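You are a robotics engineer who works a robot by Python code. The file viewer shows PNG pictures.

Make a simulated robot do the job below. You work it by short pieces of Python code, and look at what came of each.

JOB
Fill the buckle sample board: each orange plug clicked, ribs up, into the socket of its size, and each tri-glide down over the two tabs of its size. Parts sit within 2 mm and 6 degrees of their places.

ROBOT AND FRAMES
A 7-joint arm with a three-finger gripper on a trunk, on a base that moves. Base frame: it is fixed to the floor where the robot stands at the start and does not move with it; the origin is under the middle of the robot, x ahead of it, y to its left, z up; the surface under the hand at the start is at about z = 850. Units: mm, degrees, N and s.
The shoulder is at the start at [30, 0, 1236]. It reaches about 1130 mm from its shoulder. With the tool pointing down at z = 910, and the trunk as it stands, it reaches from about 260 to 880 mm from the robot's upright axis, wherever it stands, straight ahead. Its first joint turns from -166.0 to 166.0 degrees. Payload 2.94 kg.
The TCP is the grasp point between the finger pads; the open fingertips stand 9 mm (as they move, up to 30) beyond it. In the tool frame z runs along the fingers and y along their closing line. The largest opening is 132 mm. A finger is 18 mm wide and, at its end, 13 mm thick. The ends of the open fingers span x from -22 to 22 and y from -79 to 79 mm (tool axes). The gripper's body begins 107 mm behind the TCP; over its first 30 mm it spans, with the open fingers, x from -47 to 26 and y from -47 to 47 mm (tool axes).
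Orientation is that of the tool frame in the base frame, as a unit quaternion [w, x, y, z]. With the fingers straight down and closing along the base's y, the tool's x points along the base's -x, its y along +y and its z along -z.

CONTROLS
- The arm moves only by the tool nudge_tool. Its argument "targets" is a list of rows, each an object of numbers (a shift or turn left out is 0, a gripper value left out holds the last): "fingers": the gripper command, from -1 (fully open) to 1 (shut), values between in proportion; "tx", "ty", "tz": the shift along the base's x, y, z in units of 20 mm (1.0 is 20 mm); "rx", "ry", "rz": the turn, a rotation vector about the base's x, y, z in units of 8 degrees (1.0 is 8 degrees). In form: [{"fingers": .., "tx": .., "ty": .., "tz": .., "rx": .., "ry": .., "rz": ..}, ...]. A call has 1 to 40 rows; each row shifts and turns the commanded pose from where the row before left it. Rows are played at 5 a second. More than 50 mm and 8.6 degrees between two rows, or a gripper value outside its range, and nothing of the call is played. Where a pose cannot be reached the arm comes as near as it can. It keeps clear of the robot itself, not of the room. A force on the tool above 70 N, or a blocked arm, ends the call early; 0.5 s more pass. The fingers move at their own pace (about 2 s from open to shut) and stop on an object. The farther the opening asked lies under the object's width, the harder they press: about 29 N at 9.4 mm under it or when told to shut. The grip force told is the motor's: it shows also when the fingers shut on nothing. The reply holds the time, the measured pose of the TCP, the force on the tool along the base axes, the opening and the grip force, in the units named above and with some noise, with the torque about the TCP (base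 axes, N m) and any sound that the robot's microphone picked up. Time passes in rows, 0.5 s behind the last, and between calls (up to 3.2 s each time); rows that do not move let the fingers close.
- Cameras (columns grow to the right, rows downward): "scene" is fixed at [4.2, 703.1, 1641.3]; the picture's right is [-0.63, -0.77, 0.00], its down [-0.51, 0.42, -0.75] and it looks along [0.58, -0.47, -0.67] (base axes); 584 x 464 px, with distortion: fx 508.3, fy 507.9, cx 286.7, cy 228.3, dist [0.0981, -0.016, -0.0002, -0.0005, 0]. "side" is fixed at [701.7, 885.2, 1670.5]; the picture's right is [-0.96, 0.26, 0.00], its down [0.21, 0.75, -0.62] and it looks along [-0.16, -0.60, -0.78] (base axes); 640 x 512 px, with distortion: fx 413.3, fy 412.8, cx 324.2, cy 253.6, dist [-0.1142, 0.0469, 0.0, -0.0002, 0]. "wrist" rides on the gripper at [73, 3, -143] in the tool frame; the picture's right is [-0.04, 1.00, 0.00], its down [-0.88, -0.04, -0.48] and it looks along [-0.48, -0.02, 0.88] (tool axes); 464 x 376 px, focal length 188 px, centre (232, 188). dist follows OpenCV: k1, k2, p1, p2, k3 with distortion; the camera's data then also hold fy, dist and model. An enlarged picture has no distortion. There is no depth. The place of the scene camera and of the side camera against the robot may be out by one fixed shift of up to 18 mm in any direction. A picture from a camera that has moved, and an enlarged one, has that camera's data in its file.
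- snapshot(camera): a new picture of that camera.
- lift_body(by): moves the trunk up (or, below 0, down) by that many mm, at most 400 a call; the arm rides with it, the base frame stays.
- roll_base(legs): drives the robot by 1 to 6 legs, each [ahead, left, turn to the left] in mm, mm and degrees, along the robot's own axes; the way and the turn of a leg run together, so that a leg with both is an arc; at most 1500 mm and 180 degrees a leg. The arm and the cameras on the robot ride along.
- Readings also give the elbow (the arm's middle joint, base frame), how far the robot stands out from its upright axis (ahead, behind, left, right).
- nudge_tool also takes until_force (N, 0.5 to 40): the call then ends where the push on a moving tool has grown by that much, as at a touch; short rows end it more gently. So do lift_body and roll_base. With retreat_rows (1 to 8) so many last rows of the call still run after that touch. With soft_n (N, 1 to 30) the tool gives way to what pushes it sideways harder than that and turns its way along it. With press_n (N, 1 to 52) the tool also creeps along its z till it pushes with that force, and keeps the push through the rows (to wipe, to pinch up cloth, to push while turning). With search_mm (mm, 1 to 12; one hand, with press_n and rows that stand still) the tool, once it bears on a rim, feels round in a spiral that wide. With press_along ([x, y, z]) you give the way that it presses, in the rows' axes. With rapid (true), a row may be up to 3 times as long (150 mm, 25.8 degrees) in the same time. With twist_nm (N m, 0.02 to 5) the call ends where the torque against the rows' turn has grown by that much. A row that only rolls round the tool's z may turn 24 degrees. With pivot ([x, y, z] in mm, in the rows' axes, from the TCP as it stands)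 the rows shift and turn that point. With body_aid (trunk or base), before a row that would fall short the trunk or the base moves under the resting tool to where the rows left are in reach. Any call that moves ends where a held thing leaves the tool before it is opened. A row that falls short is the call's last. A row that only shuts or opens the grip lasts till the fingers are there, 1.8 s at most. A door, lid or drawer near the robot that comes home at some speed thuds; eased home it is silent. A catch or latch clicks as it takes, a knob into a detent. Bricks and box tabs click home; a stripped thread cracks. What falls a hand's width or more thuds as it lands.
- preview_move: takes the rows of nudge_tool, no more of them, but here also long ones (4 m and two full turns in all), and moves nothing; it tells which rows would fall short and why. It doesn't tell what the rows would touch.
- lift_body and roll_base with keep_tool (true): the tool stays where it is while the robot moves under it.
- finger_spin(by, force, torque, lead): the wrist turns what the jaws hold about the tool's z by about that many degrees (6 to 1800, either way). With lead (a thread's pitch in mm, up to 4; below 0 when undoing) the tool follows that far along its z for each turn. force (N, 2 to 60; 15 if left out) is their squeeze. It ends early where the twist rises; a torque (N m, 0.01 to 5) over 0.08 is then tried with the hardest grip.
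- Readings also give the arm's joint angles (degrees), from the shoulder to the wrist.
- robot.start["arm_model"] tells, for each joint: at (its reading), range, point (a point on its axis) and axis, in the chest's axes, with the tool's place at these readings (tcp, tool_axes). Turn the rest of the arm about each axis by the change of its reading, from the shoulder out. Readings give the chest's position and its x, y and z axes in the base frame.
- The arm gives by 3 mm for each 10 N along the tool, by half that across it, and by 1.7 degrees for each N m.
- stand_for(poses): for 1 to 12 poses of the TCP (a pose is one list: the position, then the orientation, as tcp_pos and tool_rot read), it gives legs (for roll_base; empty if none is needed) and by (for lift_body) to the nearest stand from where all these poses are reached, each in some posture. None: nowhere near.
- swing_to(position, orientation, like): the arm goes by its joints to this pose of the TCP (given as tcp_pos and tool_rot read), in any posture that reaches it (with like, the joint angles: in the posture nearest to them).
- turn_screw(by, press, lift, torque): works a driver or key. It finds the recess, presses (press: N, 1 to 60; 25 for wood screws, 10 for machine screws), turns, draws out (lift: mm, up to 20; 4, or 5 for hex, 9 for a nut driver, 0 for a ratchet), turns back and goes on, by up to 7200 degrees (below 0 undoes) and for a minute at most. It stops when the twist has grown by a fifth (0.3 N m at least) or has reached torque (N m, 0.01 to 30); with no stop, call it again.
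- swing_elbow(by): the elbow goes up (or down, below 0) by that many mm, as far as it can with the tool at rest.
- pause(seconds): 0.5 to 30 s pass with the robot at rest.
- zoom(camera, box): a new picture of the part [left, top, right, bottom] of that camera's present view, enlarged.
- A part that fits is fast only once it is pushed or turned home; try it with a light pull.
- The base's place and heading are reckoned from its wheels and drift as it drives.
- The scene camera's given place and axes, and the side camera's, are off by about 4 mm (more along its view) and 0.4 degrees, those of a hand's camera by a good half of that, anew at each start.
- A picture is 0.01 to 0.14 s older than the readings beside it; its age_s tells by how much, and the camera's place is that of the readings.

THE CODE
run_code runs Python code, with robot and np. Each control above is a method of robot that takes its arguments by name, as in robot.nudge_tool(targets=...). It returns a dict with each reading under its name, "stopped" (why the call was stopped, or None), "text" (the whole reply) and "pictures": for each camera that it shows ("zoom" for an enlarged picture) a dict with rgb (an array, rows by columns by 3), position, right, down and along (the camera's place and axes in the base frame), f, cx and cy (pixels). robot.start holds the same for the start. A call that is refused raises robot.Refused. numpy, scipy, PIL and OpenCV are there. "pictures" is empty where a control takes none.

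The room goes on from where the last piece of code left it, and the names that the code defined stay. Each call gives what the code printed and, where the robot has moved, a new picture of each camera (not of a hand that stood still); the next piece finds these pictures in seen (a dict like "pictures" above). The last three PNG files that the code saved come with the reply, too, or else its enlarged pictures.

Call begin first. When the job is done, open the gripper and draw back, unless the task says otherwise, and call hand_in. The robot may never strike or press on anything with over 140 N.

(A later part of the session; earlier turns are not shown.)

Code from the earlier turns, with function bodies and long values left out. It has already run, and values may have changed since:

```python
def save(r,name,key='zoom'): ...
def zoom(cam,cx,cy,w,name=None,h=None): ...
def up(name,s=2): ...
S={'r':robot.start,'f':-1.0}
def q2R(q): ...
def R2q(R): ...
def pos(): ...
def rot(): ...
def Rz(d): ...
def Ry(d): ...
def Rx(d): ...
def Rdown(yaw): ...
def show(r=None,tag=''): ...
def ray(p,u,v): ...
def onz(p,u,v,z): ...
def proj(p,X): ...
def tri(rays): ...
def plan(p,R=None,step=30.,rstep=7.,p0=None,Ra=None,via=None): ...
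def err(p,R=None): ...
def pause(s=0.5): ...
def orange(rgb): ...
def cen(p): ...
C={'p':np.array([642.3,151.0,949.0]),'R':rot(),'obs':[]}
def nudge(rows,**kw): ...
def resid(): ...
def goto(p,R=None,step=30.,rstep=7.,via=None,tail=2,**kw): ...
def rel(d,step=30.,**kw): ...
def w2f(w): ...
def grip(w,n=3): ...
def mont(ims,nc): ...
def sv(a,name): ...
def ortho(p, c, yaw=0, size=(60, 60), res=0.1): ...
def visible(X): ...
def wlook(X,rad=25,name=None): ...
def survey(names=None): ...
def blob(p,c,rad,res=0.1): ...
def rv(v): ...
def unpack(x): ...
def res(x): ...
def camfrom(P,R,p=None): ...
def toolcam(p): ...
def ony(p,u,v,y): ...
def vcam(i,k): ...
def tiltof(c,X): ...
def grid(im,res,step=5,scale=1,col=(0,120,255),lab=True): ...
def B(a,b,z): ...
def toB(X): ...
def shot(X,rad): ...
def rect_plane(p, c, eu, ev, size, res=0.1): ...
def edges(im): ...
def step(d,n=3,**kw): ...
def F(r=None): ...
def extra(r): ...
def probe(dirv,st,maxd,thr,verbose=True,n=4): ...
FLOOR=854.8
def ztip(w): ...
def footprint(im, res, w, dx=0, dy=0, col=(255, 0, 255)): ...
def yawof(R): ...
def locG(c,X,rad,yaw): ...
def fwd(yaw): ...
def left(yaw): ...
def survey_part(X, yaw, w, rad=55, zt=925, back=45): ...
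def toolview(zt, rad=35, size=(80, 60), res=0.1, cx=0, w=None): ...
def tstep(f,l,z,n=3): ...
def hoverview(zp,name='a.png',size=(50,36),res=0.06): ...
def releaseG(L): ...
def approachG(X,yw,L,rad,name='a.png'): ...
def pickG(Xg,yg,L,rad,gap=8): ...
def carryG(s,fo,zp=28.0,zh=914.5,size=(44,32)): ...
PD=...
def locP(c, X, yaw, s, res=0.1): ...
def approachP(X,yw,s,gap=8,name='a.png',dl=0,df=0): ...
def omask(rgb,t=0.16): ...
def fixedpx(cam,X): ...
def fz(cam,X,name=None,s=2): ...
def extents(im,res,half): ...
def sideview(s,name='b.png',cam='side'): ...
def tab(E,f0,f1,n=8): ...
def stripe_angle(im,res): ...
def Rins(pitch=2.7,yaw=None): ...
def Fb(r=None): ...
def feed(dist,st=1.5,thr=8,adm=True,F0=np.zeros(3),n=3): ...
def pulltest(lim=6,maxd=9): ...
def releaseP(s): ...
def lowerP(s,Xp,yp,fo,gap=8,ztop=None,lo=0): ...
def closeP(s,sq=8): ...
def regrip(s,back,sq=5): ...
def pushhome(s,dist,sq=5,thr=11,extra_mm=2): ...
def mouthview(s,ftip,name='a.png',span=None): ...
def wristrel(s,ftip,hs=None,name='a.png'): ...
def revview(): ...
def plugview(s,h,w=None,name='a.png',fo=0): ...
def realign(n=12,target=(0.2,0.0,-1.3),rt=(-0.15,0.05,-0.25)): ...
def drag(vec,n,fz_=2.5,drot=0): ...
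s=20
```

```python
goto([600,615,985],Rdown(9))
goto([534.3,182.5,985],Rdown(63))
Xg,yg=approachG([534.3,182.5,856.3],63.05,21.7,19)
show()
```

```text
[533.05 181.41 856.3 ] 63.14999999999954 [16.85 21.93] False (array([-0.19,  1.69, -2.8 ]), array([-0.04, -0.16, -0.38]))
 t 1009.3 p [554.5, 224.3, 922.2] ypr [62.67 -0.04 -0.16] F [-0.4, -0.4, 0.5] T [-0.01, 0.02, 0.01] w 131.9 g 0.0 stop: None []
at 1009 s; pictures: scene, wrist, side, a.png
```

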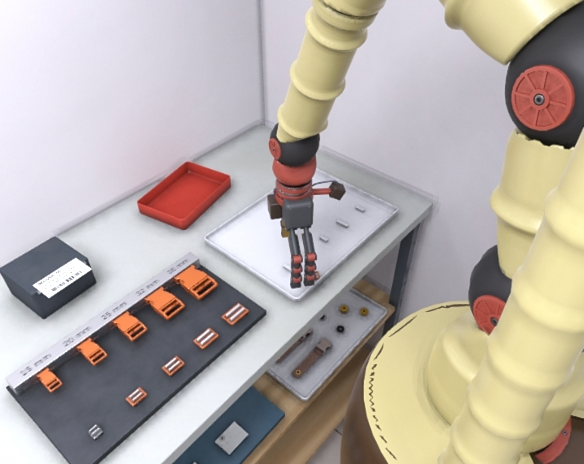

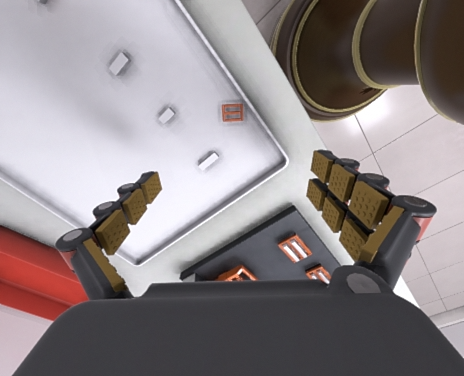

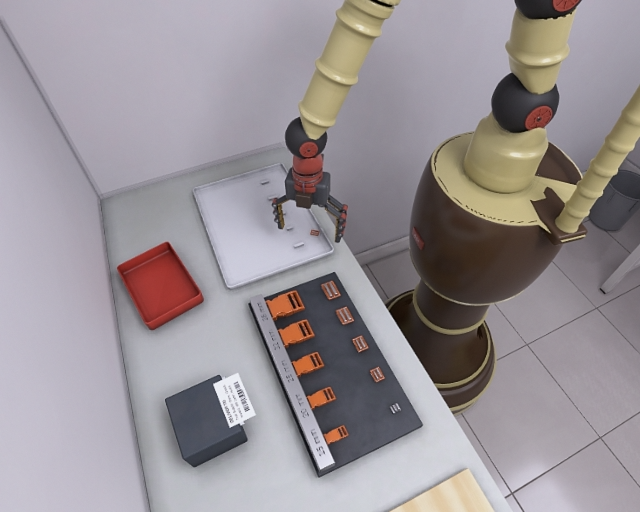

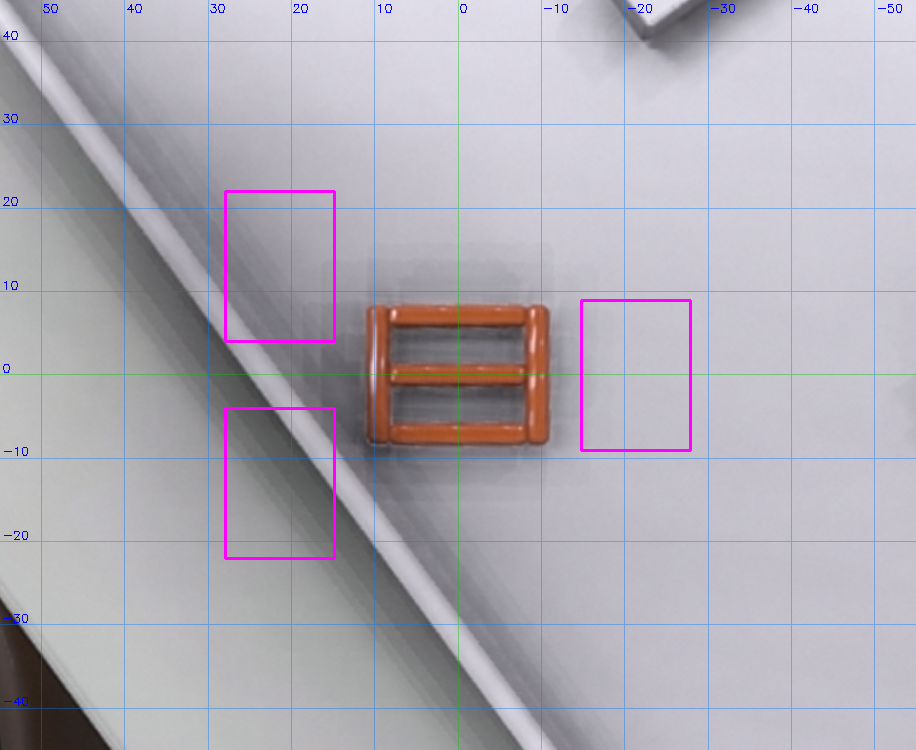

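```python
G=np.array([533.3,181.7,856.3])
rel([0,0,25])
T0=G[:2]+fwd(9)[:2]*3.0
goto(np.r_[T0,935],Rdown(99)); 
c=shot(G,45)
im=footprint(grid(ortho(c,np.r_[T0,856.3],99,(110,90),0.12)[0],0.12,10),0.12,4); sv(im,'a.png')
grip(4,8); show(); print(ztip(4),FLOOR+ztip(4)+3.3)
goto(np.r_[T0,900],Rdown(99),step=8); pause(0.6); show(); print(resid())
fz('scene',G,'b.png'); fz('side',G,'c.png')
```

```text
t 1015.6 p [535.6, 182.8, 932.8] ypr [98.76 -0.05 -0.41] F [-0.8, 0.4, -0.5] T [-0.03, 0.01, 0.0] w 3.2 g 0.0 stop: None []
26.148654373836546 884.2486543738364
 t 1017.8 p [536.7, 183.2, 897.6] ypr [98.76 -0.05 -0.41] F [-0.4, -0.5, -0.5] T [0.01, 0.02, 0.04] w 3.2 g 0.0 stop: None []
(array([ 0.44,  1.03, -2.4 ]), array([ 0.11, -0.4 , -0.24]))
at 1018 s; pictures: scene, wrist, side, a.png, b.png, c.png
```

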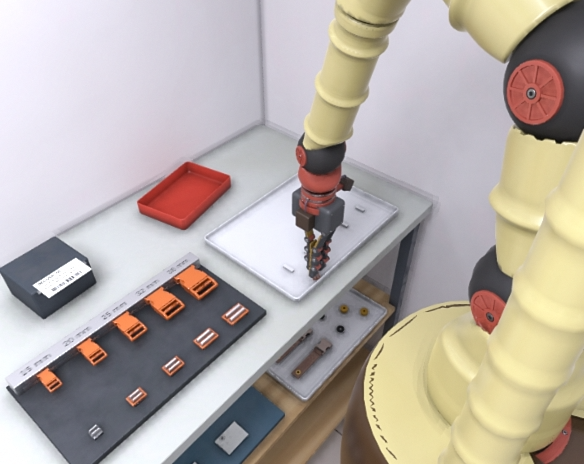

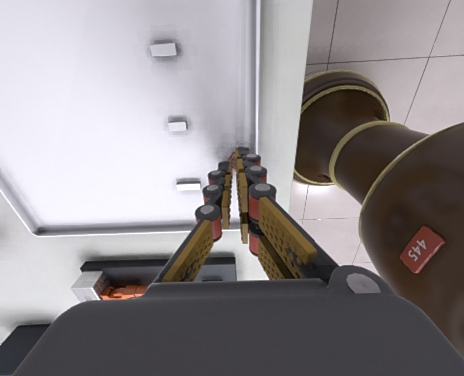

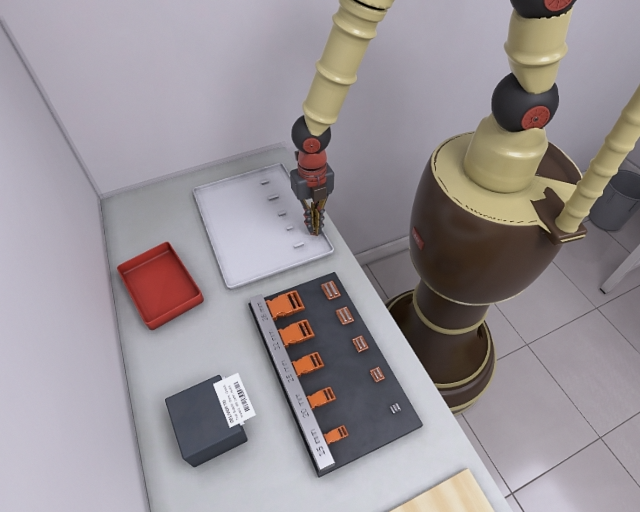

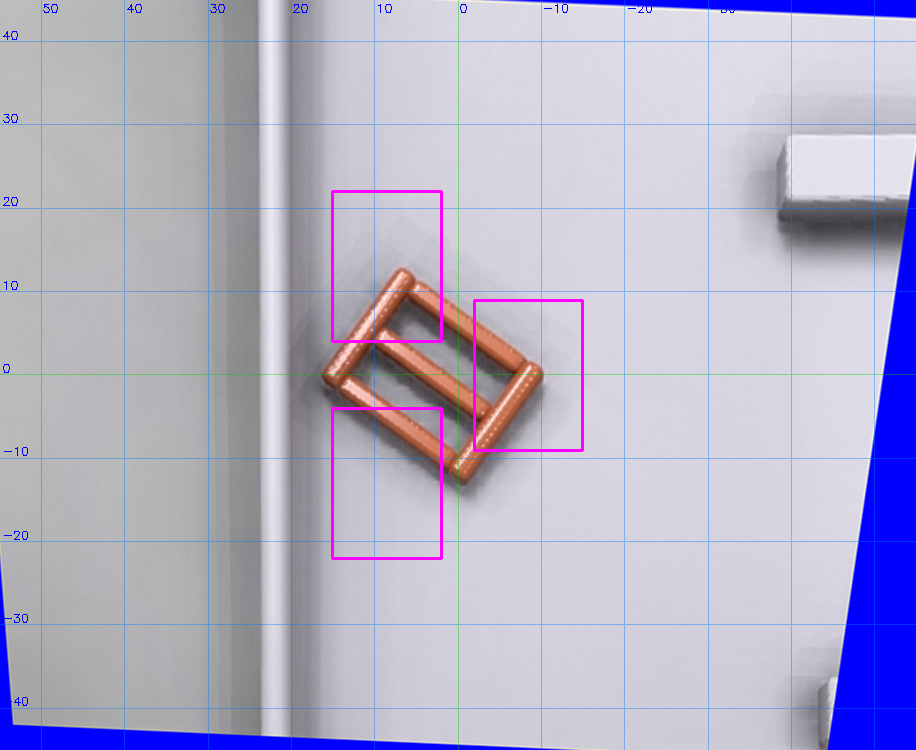

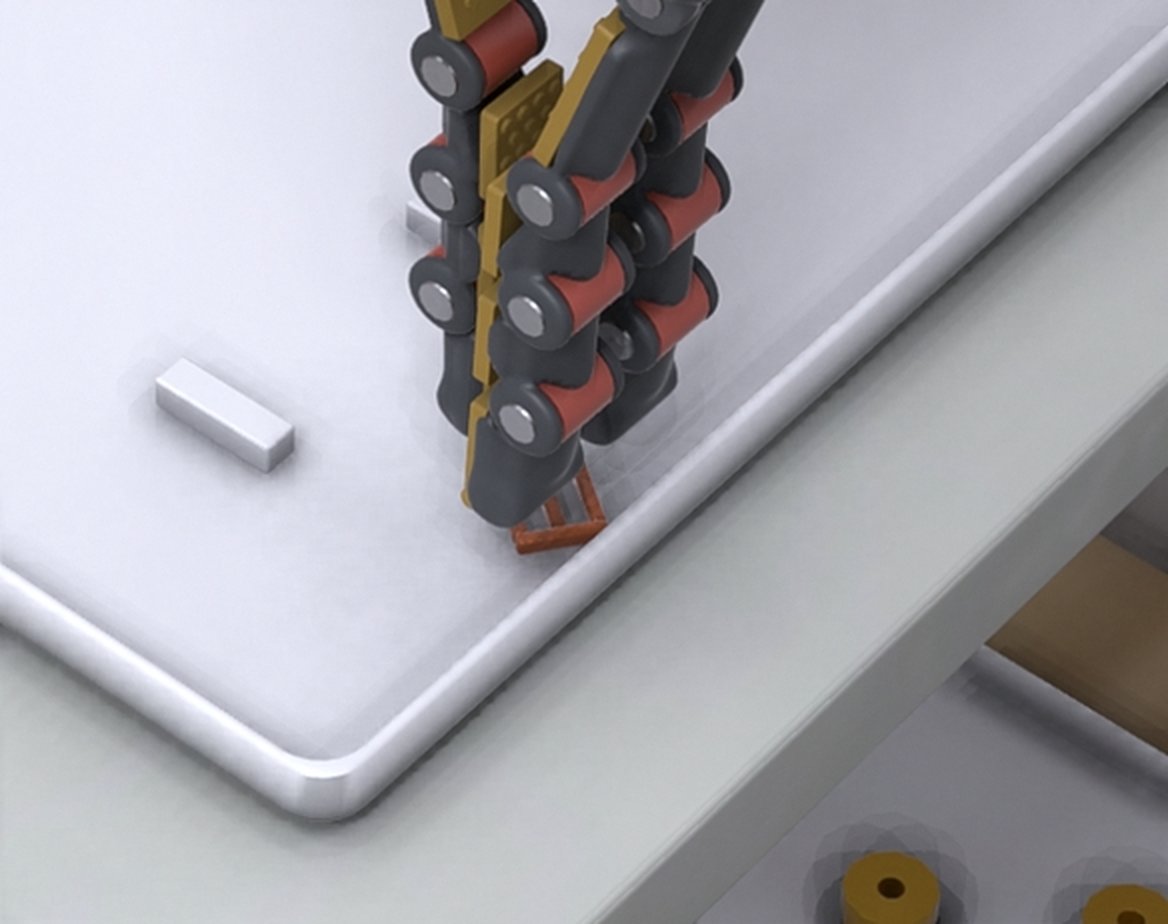

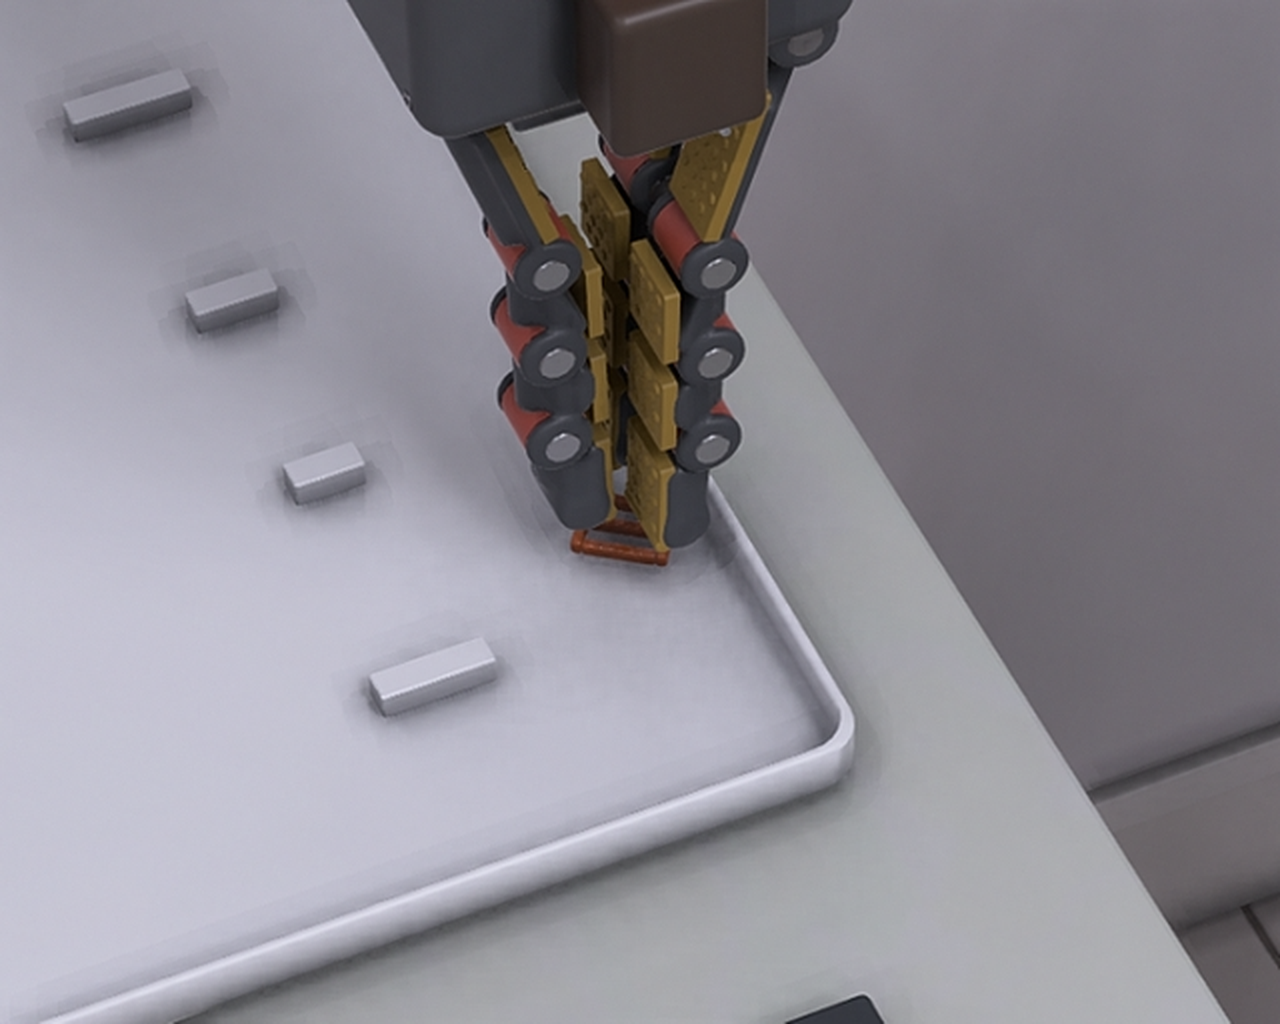

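```python
lg=probe([0,0,-1],2.0,12,1.5,n=3)
if abs(F()[2])<1.5:
    lg=probe([0,0,-1],0.5,5.5,1.8,n=3)
show()
fz('scene',G,'b.png'); fz('side',G,'c.png')
```

```text
cmd [536.26 182.17 898.  ] read [537.  184.4 896.2] F [ 0.16  0.14 -0.11] []
  cmd [536.26 182.17 896.  ] read [536.7 184.7 893.6] F [ 0.26  0.06 -0.18] []
  cmd [536.26 182.17 894.  ] read [537.1 184.8 892.2] F [ 0.19 -0.17 -0.09] []
  cmd [536.26 182.17 892.  ] read [536.4 185.3 889.3] F [ 0.08 -0.04 -0.2 ] []
  cmd [536.26 182.17 890.  ] read [536.6 183.6 888.8] F [ 0.31 -0.03  0.11] []
  cmd [536.26 182.17 888.  ] read [536.3 184.4 886.9] F [-0.15 -0.13 -0.2 ] []
  cmd [536.26 182.17 887.5 ] read [536.3 185.4 886.2] F [ 0.15  0.3  -0.12] []
  cmd [536.26 182.17 887.  ] read [535.3 183.4 886. ] F [ 0.3   0.06 -0.25] []
  cmd [536.26 182.17 886.5 ] read [536.3 185.1 884.5] F [ 0.21 -0.05  1.67] []
  cmd [536.26 182.17 886.  ] read [536.2 185.2 884.4] F [ 0.45 -0.07  1.32] []
  cmd [536.26 182.17 885.5 ] read [536.5 185.1 883.7] F [-0.09  0.69  2.42] []
 t 1030.4 p [536.5, 185.1, 883.7] ypr [98.76 -0.14 -0.34] F [0.4, -0.2, 1.7] T [0.01, 0.03, 0.02] w 0.0 g 2.1 stop: None []
at 1030 s; pictures: scene, wrist, side, b.png, c.png
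```

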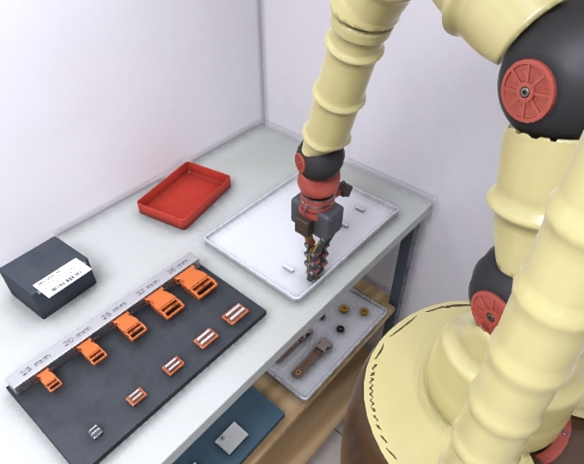

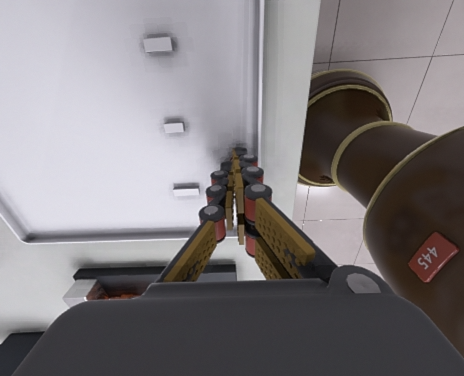

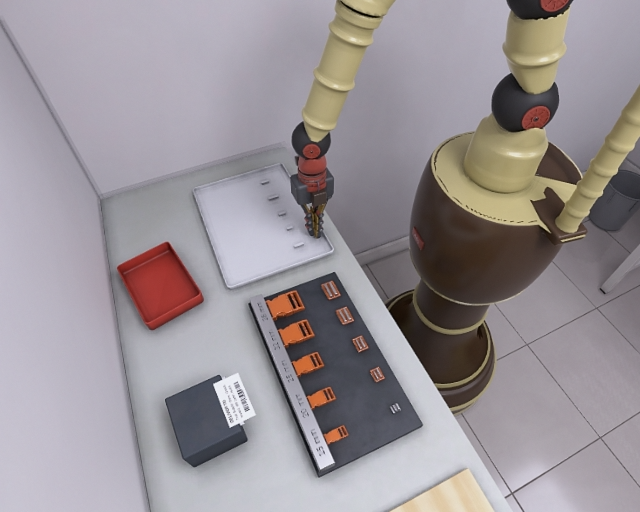

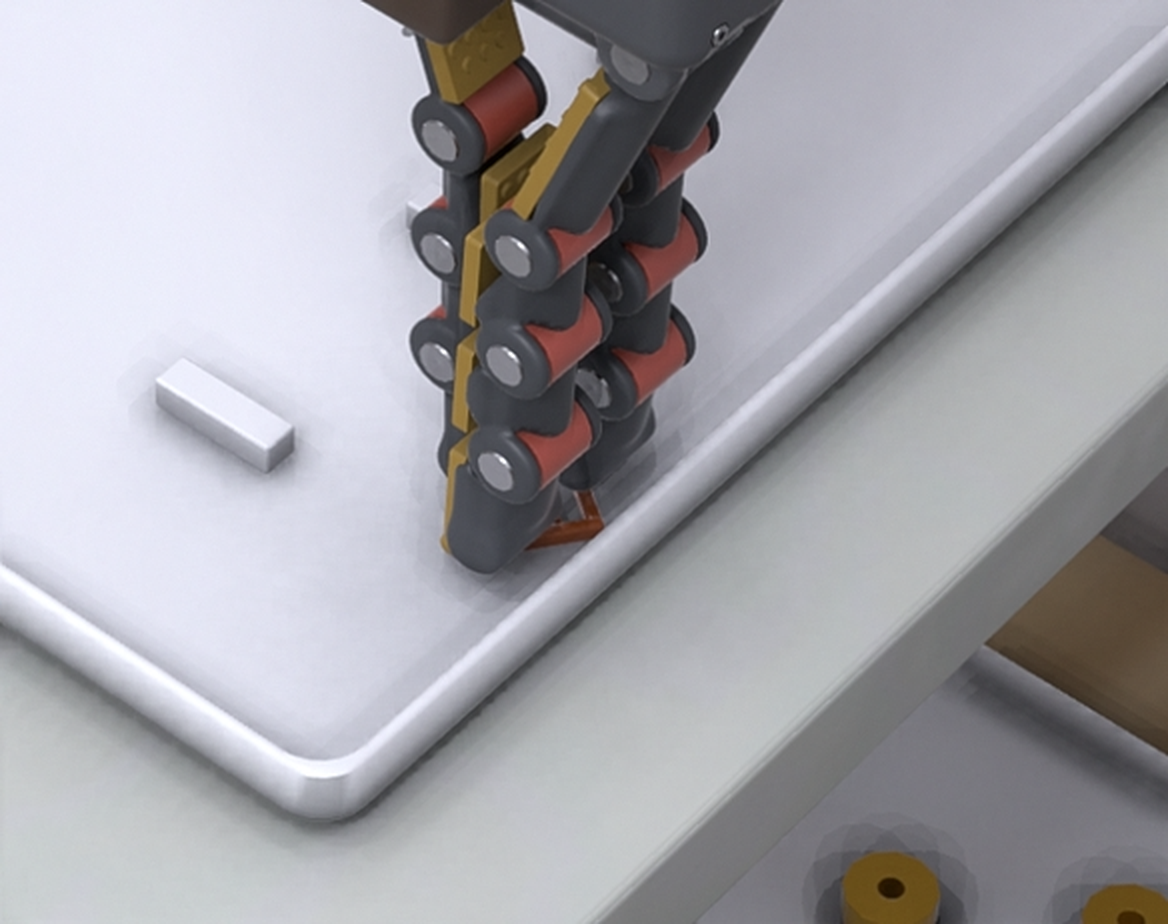

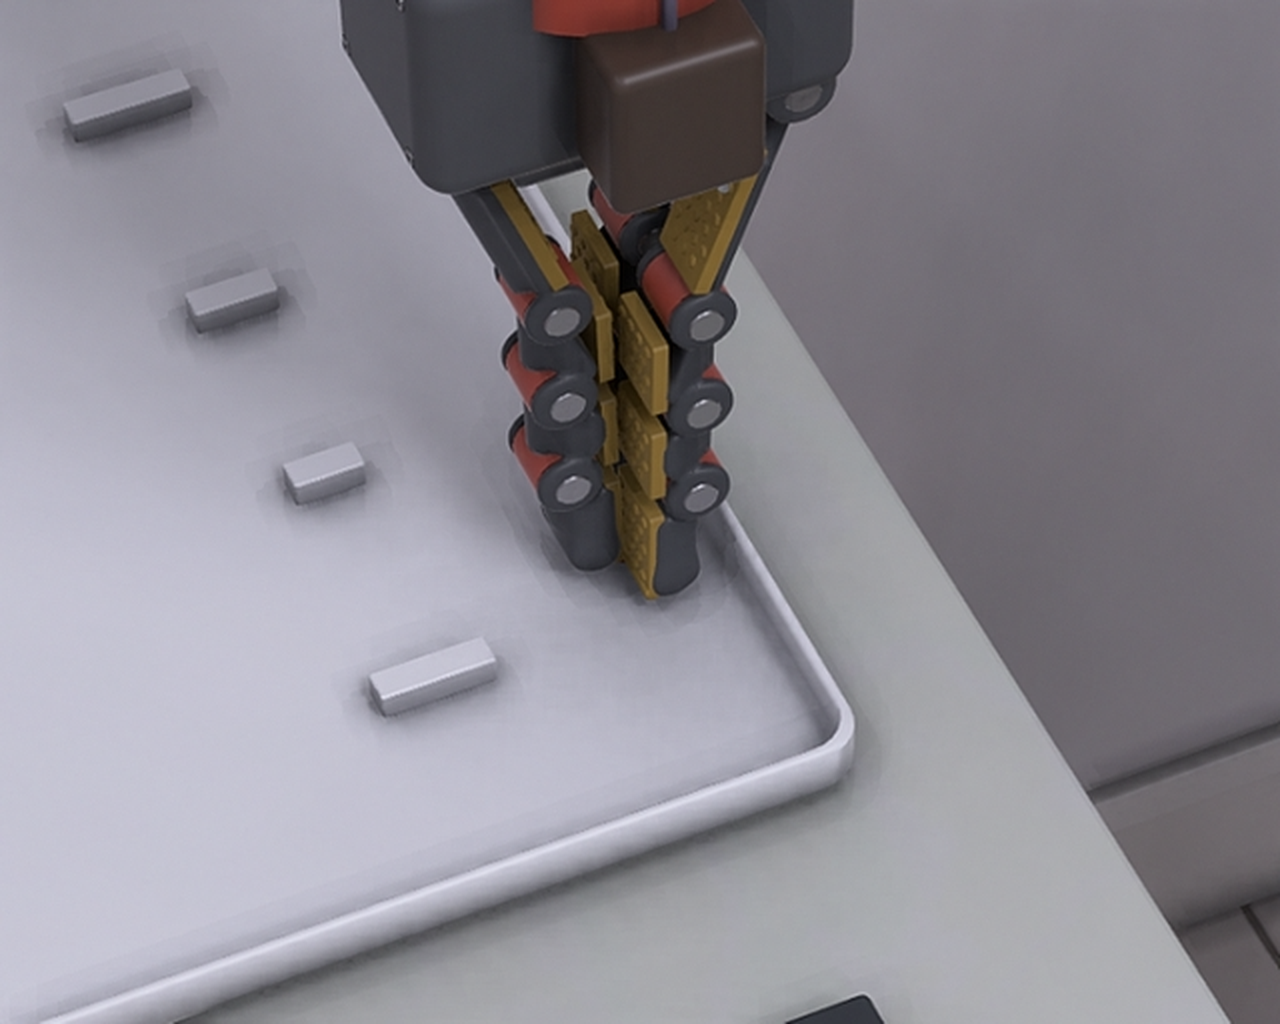

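```python
ok=drag(fwd(9)*24-fwd(99)*3,12,fz_=2.2); print(ok)
fz('scene',C['p']-[0,0,28],'b.png')
rel([0,0,8],step=2); rel([0,0,40]); show()
Gn=G+fwd(9)*24-fwd(99)*3
Xg,yg=approachG(Gn,63.05,21.7,22)
```

```text
cmd [538.28 182.24 885.57] F [0.18 0.21 1.88] []
  cmd [540.29 182.3  885.5 ] F [-0.42  0.38  2.5 ] []
  cmd [542.31 182.37 885.56] F [ 0.4  -0.3   2.57] []
  cmd [544.32 182.43 885.64] F [-0.68  0.08  4.08] []
  cmd [546.34 182.5  886.01] F [-0.1  -0.41  2.05] []
  cmd [548.35 182.56 885.98] F [-0.06 -0.14  1.97] []
  cmd [550.36 182.63 885.94] F [-0.16  0.08  1.8 ] []
  cmd [552.38 182.7  885.86] F [-0.85 -0.08  3.51] []
  cmd [554.39 182.76 886.12] F [0.06 0.67 2.02] []
  cmd [556.41 182.83 886.08] F [-0.5  -0.14  1.72] []
  cmd [558.42 182.89 885.99] F [-0.46  0.17  3.19] []
  cmd [560.44 182.96 886.18] F [-0.74 -0.22  1.99] []
True
 t 1044.0 p [559.4, 186.2, 935.1] ypr [98.76  0.02 -0.32] F [0.7, -0.6, 1.0] T [-0.02, 0.02, 0.03] w 3.1 g 0.1 stop: None []
[551.54 180.36 856.3 ] 63.8499999999995 [16.72 21.82] False (array([-1.47,  2.7 , -0.7 ]), array([-0.16,  0.04, -0.53]))
at 1050 s; pictures: scene, wrist, side, b.png, a.png
```

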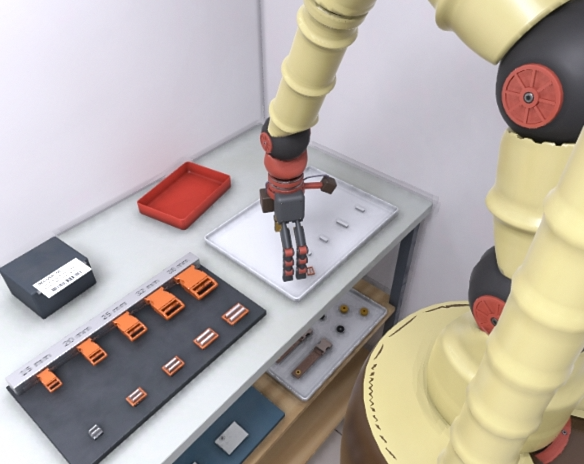

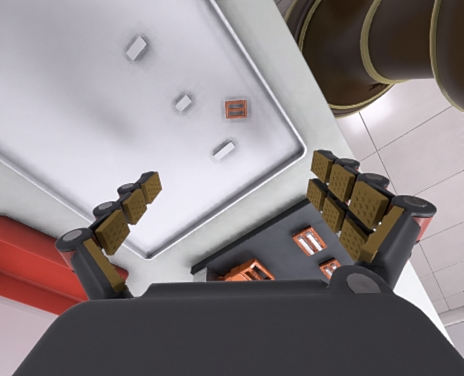

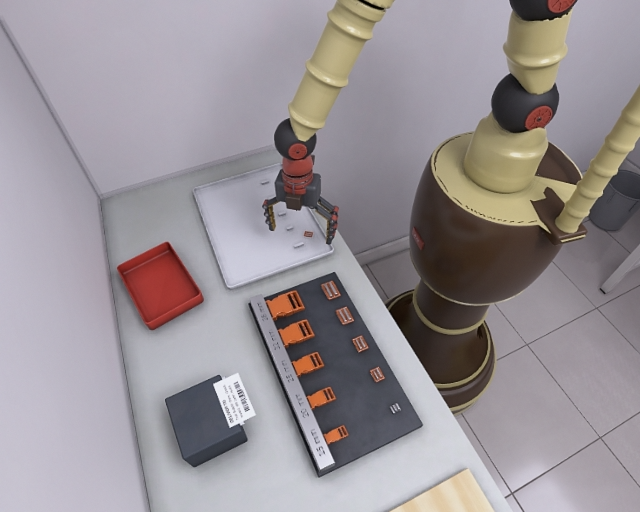

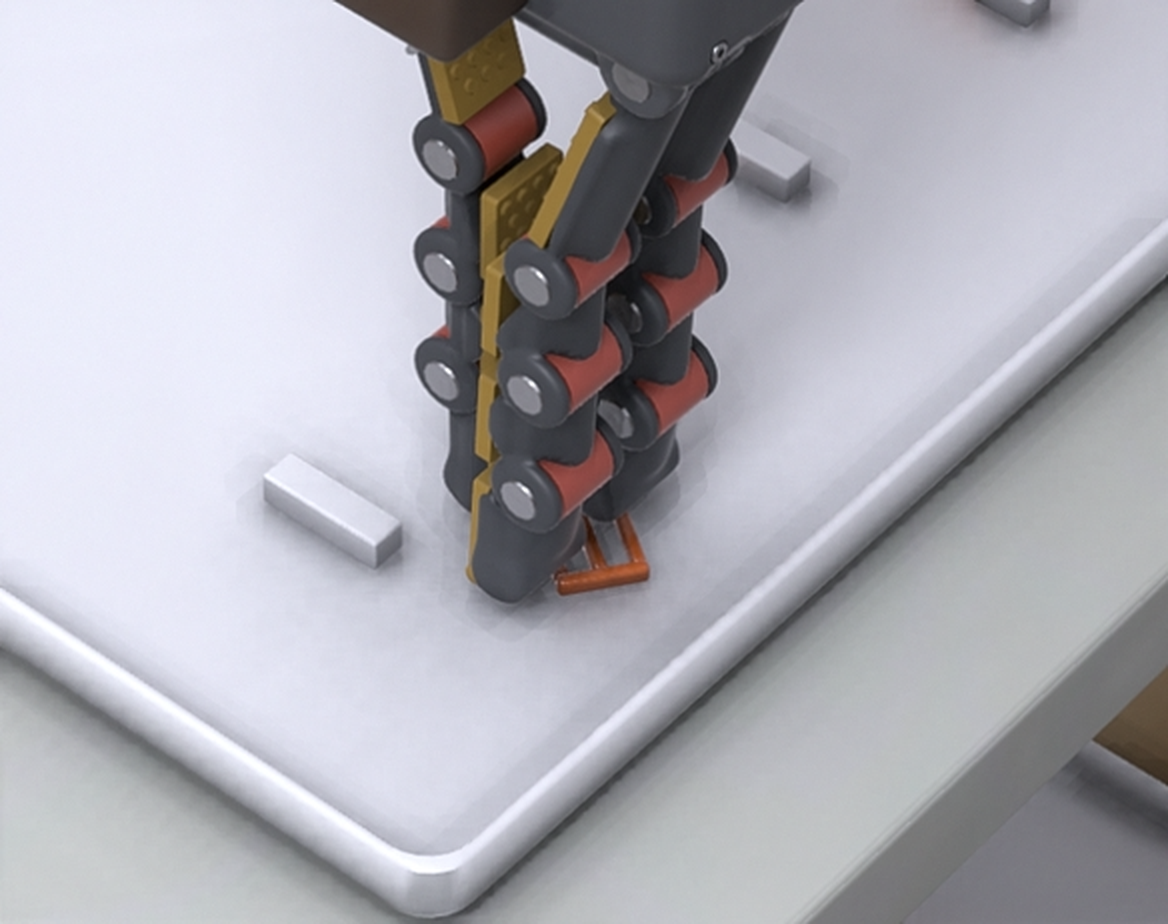

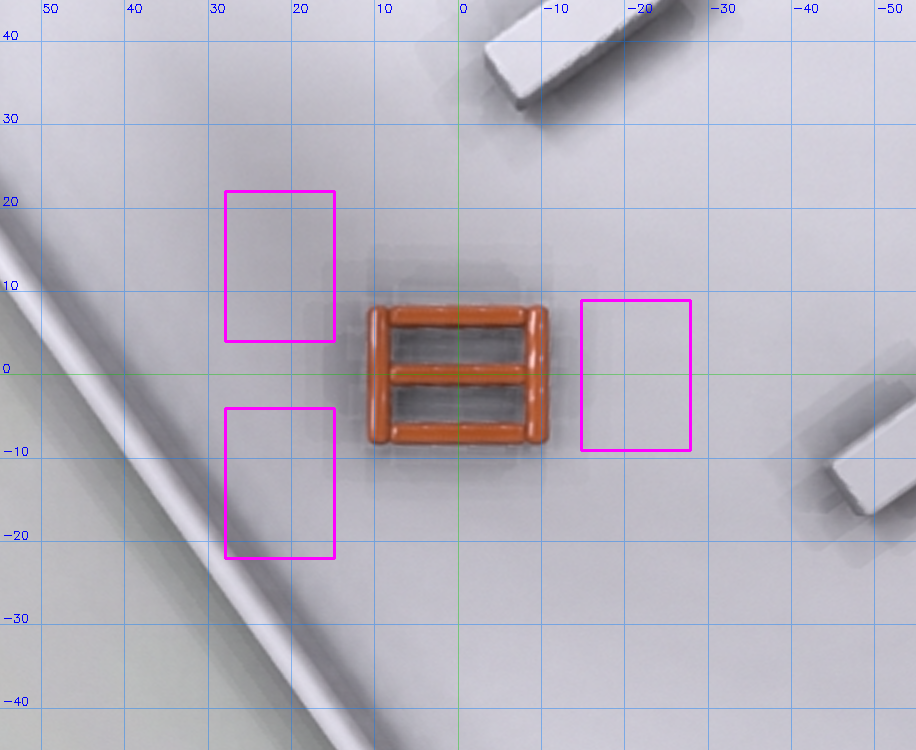

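```python
print(S['r']["joints allow a turn about the tool's z of"], S['r']['joint angles'])
goto([Xg[0],Xg[1],970],Rdown(63.85))
goto(C['p'],Rdown(-26)); goto(C['p'],Rdown(-116.15))
print(S['r']["joints allow a turn about the tool's z of"], S['r']['joint angles'], resid())
Xg,yg=approachG(Xg,-116.15,21.7,19); show()
```

```text
Traceback (most recent call last):
  File "code96", line 1, in <module>
    print(S['r']["joints allow a turn about the tool's z of"], S['r']['joint angles'])
          ~~~~~~^^^^^^^^^^^^^^^^^^^^^^^^^^^^^^^^^^^^^^^^^^^^^
KeyError: "joints allow a turn about the tool's z of"
at 1050 s; pictures: none, as the robot has not moved
```

```python
print(S['r']['text'])
goto([Xg[0],Xg[1],970],Rdown(63.85)); print(S['r']['text'])
print(robot.preview_move(targets=[dict(rz=-90/8),dict(rz=-90/8)])['text'])
```

```text
clock: 1050.0
tcp_pos: [576.4, 225.3, 924.3]
tool_rot: [-0.001, -0.519, 0.855, -0.001]
wrist_force: [0.9, 0.1, 0.0]
mean force: [0.18, -0.16, -0.37]
torque: [-0.03, 0.01, -0.01]
width: 132.0
grip_force: 0.2
joint angles: [5.9, 11.8, 42.9, 100.0, -0.3, 24.9, -68.4]
elbow: [356.2, 246.9, 1550.3]
trunk travel left (down, up): [-300.0, 240.0]
robot x, y, heading: [75.8, 276.7, -0.3]
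stands out: [580.0, 287.0, 273.0, 270.0]
chest position: [82.9, 275.9, 1235.8]
chest axes: [[1.0, -0.0025, -0.0042], [0.0025, 1.0, -0.0005], [0.0042, 0.0005, 1.0]]
clock: 1051.2
tcp_pos: [551.6, 183.8, 968.3]
tool_rot: [0.001, -0.527, 0.85, 0.0]
wrist_force: [-0.2, 0.1, -0.2]
mean force: [-0.03, -0.38, 0.21]
torque: [-0.02, -0.02, 0.02]
width: 132.0
grip_force: 0.1
joint angles: [11.5, 5.6, 41.2, 104.5, 0.0, 28.3, -75.3]
elbow: [317.3, 232.0, 1581.4]
joints allow a turn about the tool's z of: [240.0, -90.0]
trunk travel left (down, up): [-300.0, 240.0]
robot x, y, heading: [75.8, 276.7, -0.3]
stands out: [556.0, 287.0, 272.0, 270.0]
chest position: [82.9, 275.7, 1235.8]
chest axes: [[1.0, -0.0025, -0.0041], [0.0025, 1.0, -0.0004], [0.0041, 0.0004, 1.0]]
every row is in reach
at 1051 s; pictures: scene, wrist, side
```

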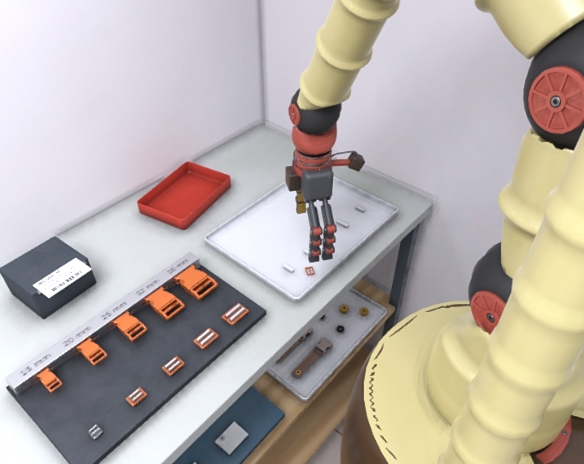

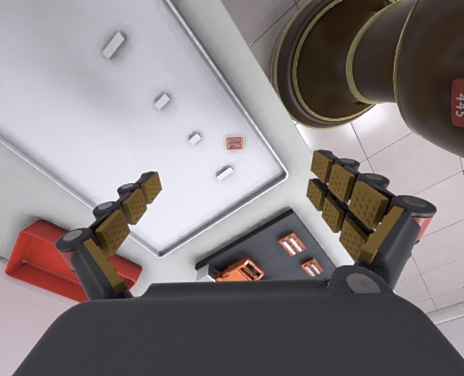

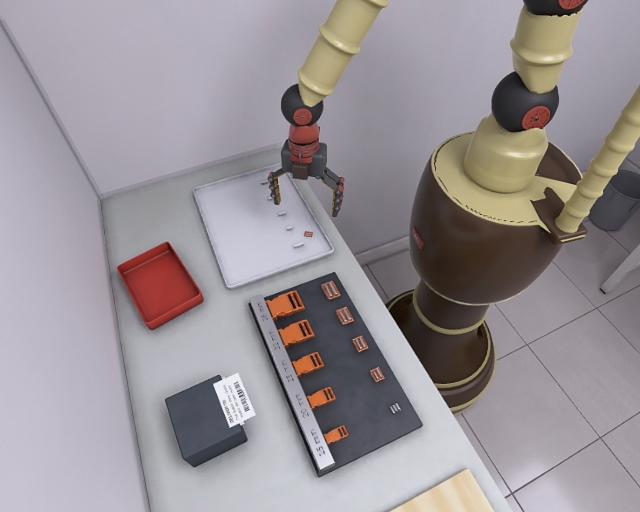

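```python
goto(C['p'],Rdown(-26)); goto(C['p'],Rdown(-116.15))
print(S['r']['joint angles'], resid())
Xg,yg=approachG(Xg,-116.15,21.7,19); show()
```

```text
[11.6, 5.6, 41.3, 104.2, -0.2, 28.9, 105.1] (array([-0.34,  2.84, -0.1 ]), array([-0.18,  0.29, -0.41]))
[550.56 179.15 856.3 ] -116.40000000000045 [16.79 21.78] False (array([ 0.59,  2.93, -0.7 ]), array([ 0.17,  0.38, -0.09]))
 t 1060.4 p [532.3, 142.9, 924.3] ypr [-116.24   -0.01   -0.41] F [0.4, 0.4, 0.8] T [0.01, -0.02, 0.01] w 132.0 g 0.1 stop: None []
at 1060 s; pictures: scene, wrist, side, a.png
```

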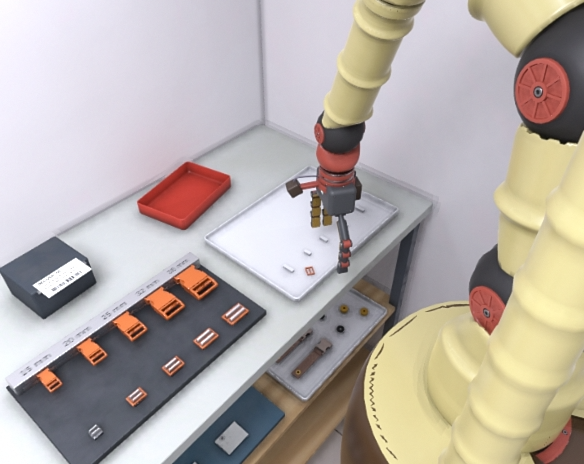

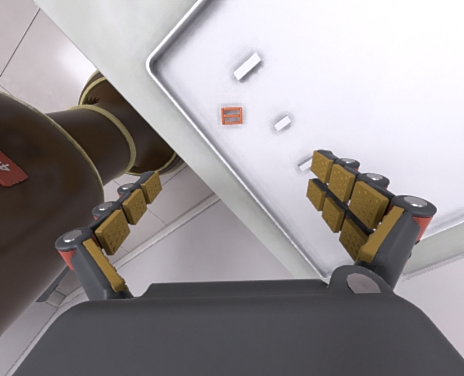

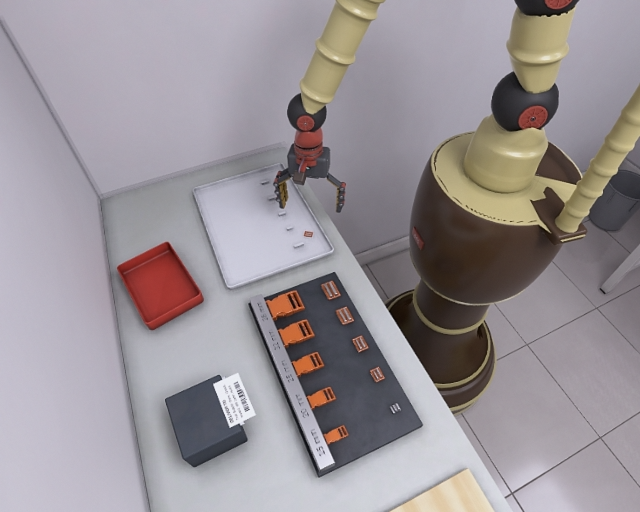

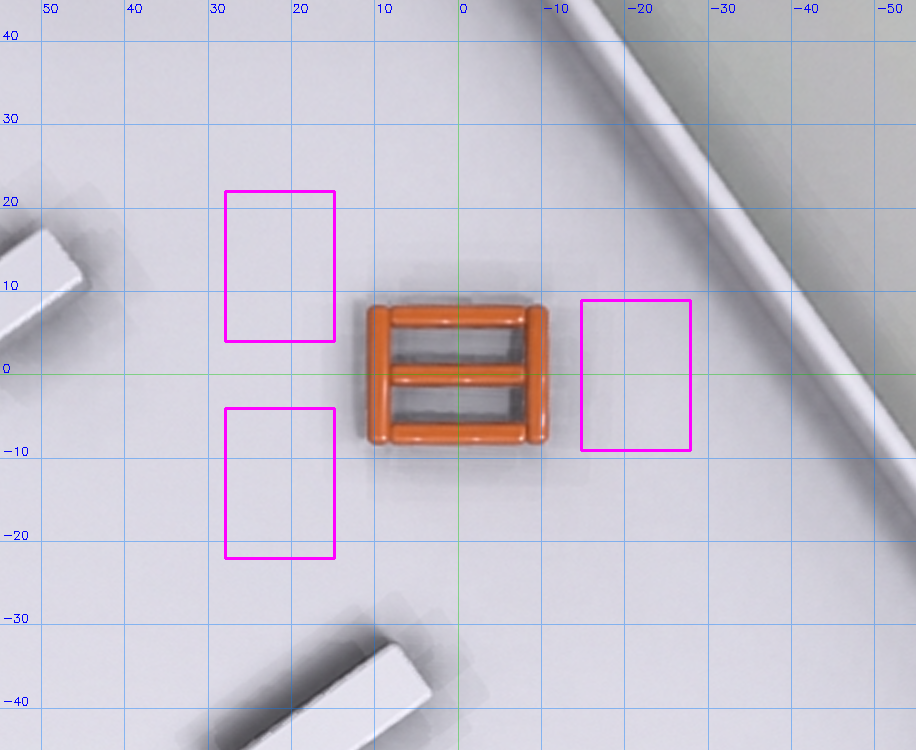

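```python
L=21.7; rad=19; w=L+8; zt=ztip(w)
goto(np.r_[Xg[:2],925],Rdown(yg)); grip(w,8); goto(np.r_[Xg[:2],905],Rdown(yg),step=10); show()
goto(np.r_[Xg[:2],FLOOR+zt+8],Rdown(yg),step=5); pause(0.6); show()
for it in range(2):
    h=C['p'][2]-856.3
    c,im,p=toolview(h,rad); o,y,e,cut=locG(c,[0,0,-h],rad,0); print('offset',o,y,e)
    if abs(e[1]-L)>1.5 or np.abs(o[:2]).max()>4: print('unexpected'); break
    if it==0: tstep(0.8*o[0],0.8*o[1],-2)
sv(grid(im,0.1),'a.png'); show(); print(C['p'],FLOOR+zt+0.3)
fz('scene',Xg,'b.png')
```

```text
t 1066.1 p [550.3, 181.2, 904.6] ypr [-116.66    0.02   -0.26] F [-0.3, 0.8, 0.1] T [-0.03, -0.03, 0.03] w 29.4 g 0.1 stop: None []
 t 1067.7 p [550.1, 181.4, 890.1] ypr [-116.66    0.18   -0.29] F [-0.6, 0.1, 0.1] T [0.01, -0.01, -0.01] w 29.4 g 0.0 stop: None []
offset [ -0.45  -0.5  -35.85] -2.842170943040401e-14 [17.3 21.8]
offset [ -0.6   -0.55 -33.85] -2.842170943040401e-14 [17.2 21.7]
 t 1068.6 p [551.4, 182.1, 889.2] ypr [-116.66    0.18   -0.29] F [0.2, -0.3, 0.3] T [-0.05, 0.05, -0.01] w 29.4 g 0.0 stop: None []
[550.36 179.65 890.15] 884.4465715783251
at 1069 s; pictures: scene, wrist, side, a.png, b.png
```

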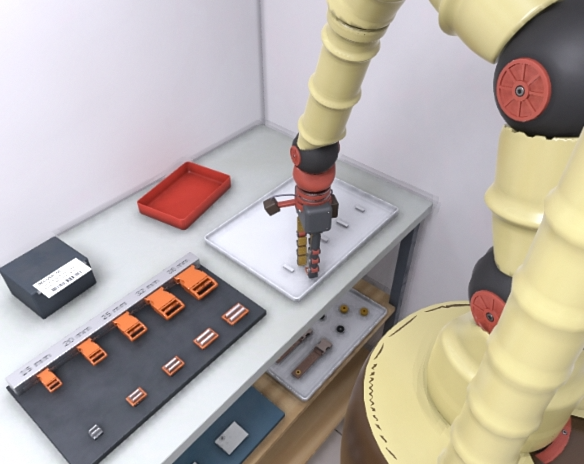

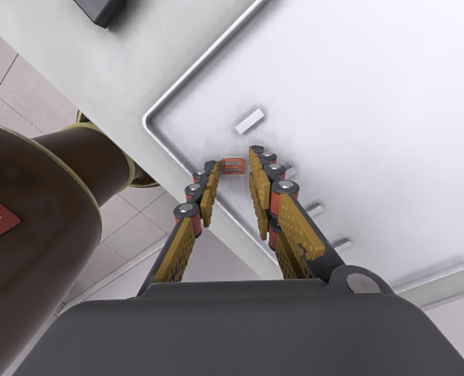

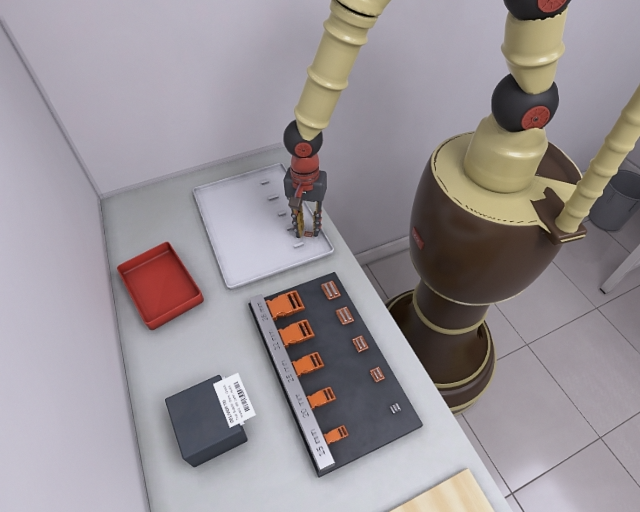

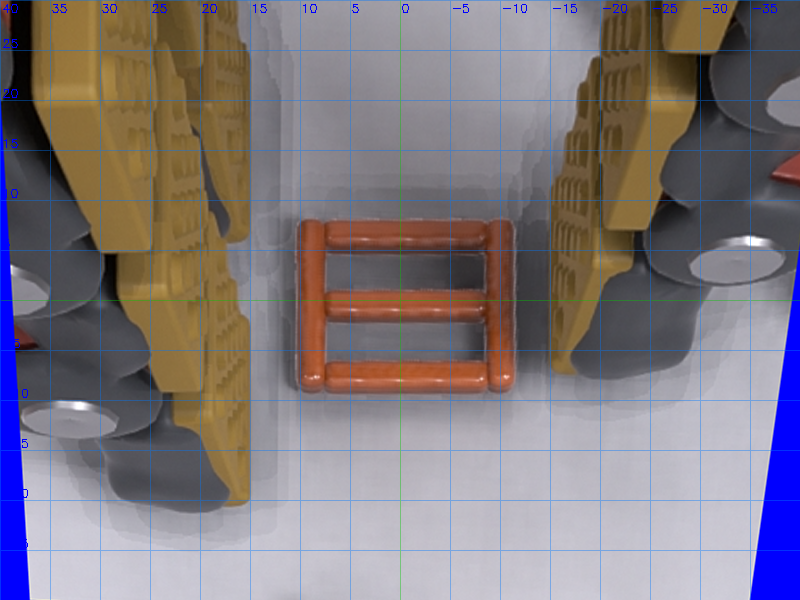

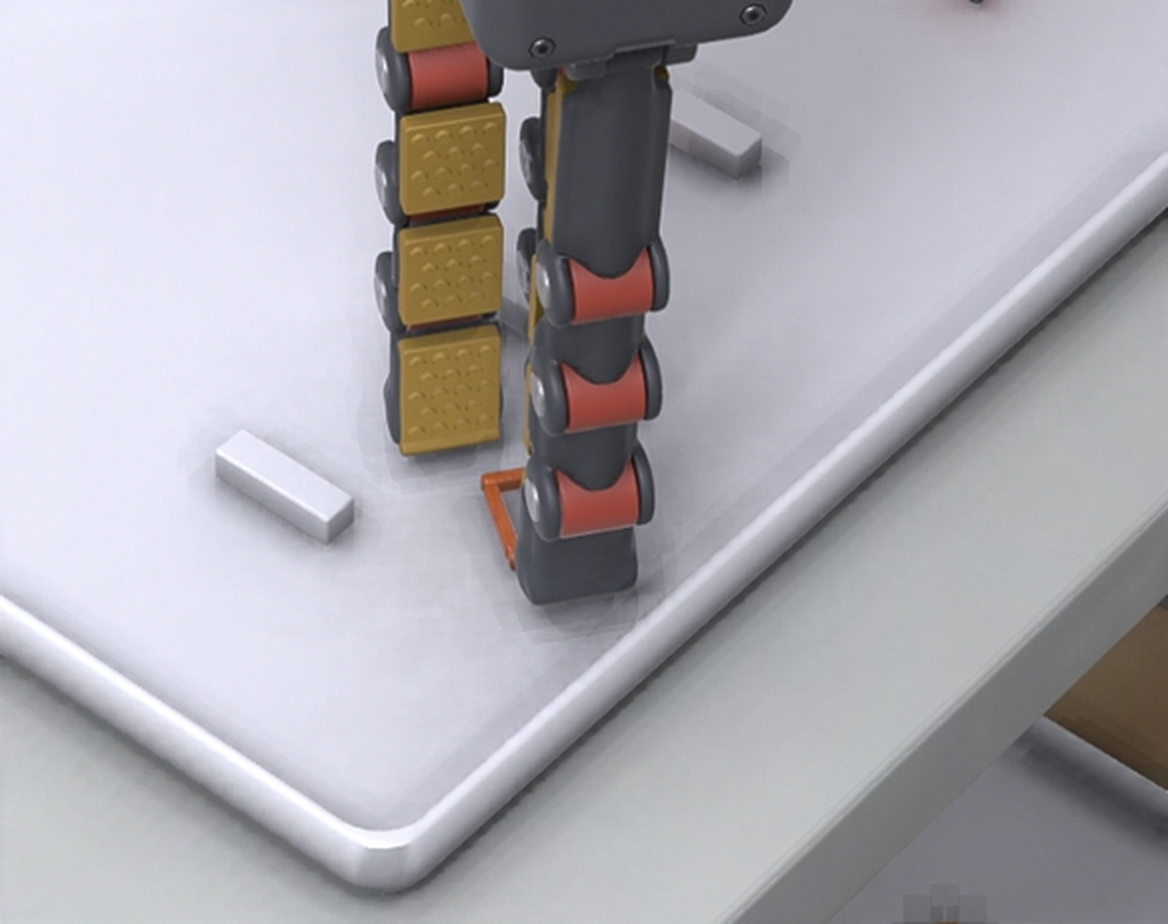

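```python
tstep(-0.4,-0.4,-2)
lg=probe([0,0,-1],0.6,5.4,1.5)
show()
c,im,p=toolview(27.9,rad,size=(60,44),res=0.07); sv(grid(im,0.07,2),'a.png')
print(locG(c,[0,0,-27.9],rad,0))
```

```text
cmd [550.18 180.19 887.55] read [549.4 183.2 887.2] F [ 0.29  0.   -0.18] []
  cmd [550.18 180.19 886.95] read [549.4 183.2 887.2] F [0.35 0.03 0.27] []
  cmd [550.18 180.19 886.35] read [551.3 181.6 885.2] F [ 0.46  0.13 -0.09] []
  cmd [550.18 180.19 885.75] read [550.9 181.6 884.7] F [ 0.35 -0.3   0.23] []
  cmd [550.18 180.19 885.15] read [549.7 182.9 883.9] F [ 0.09 -0.2  -0.15] []
  cmd [550.18 180.19 884.55] read [549.4 182.8 883.7] F [0.3  0.01 1.03] []
  cmd [550.18 180.19 883.95] read [549.3 182.8 883.7] F [ 0.7  -0.23  0.83] []
  cmd [550.18 180.19 883.35] read [549.3 182.8 883.6] F [0.49 0.1  3.63] []
 t 1079.5 p [549.3, 182.8, 883.6] ypr [-116.4     0.06   -0.1 ] F [-0.2, -0.2, 4.3] T [-0.04, -0.06, 0.02] w 29.4 g 0.1 stop: None []
(array([  0.11,   0.03, -27.9 ]), np.float64(0.2999999999999705), array([17.28, 21.71]), np.False_)
at 1080 s; pictures: scene, wrist, side, a.png
```

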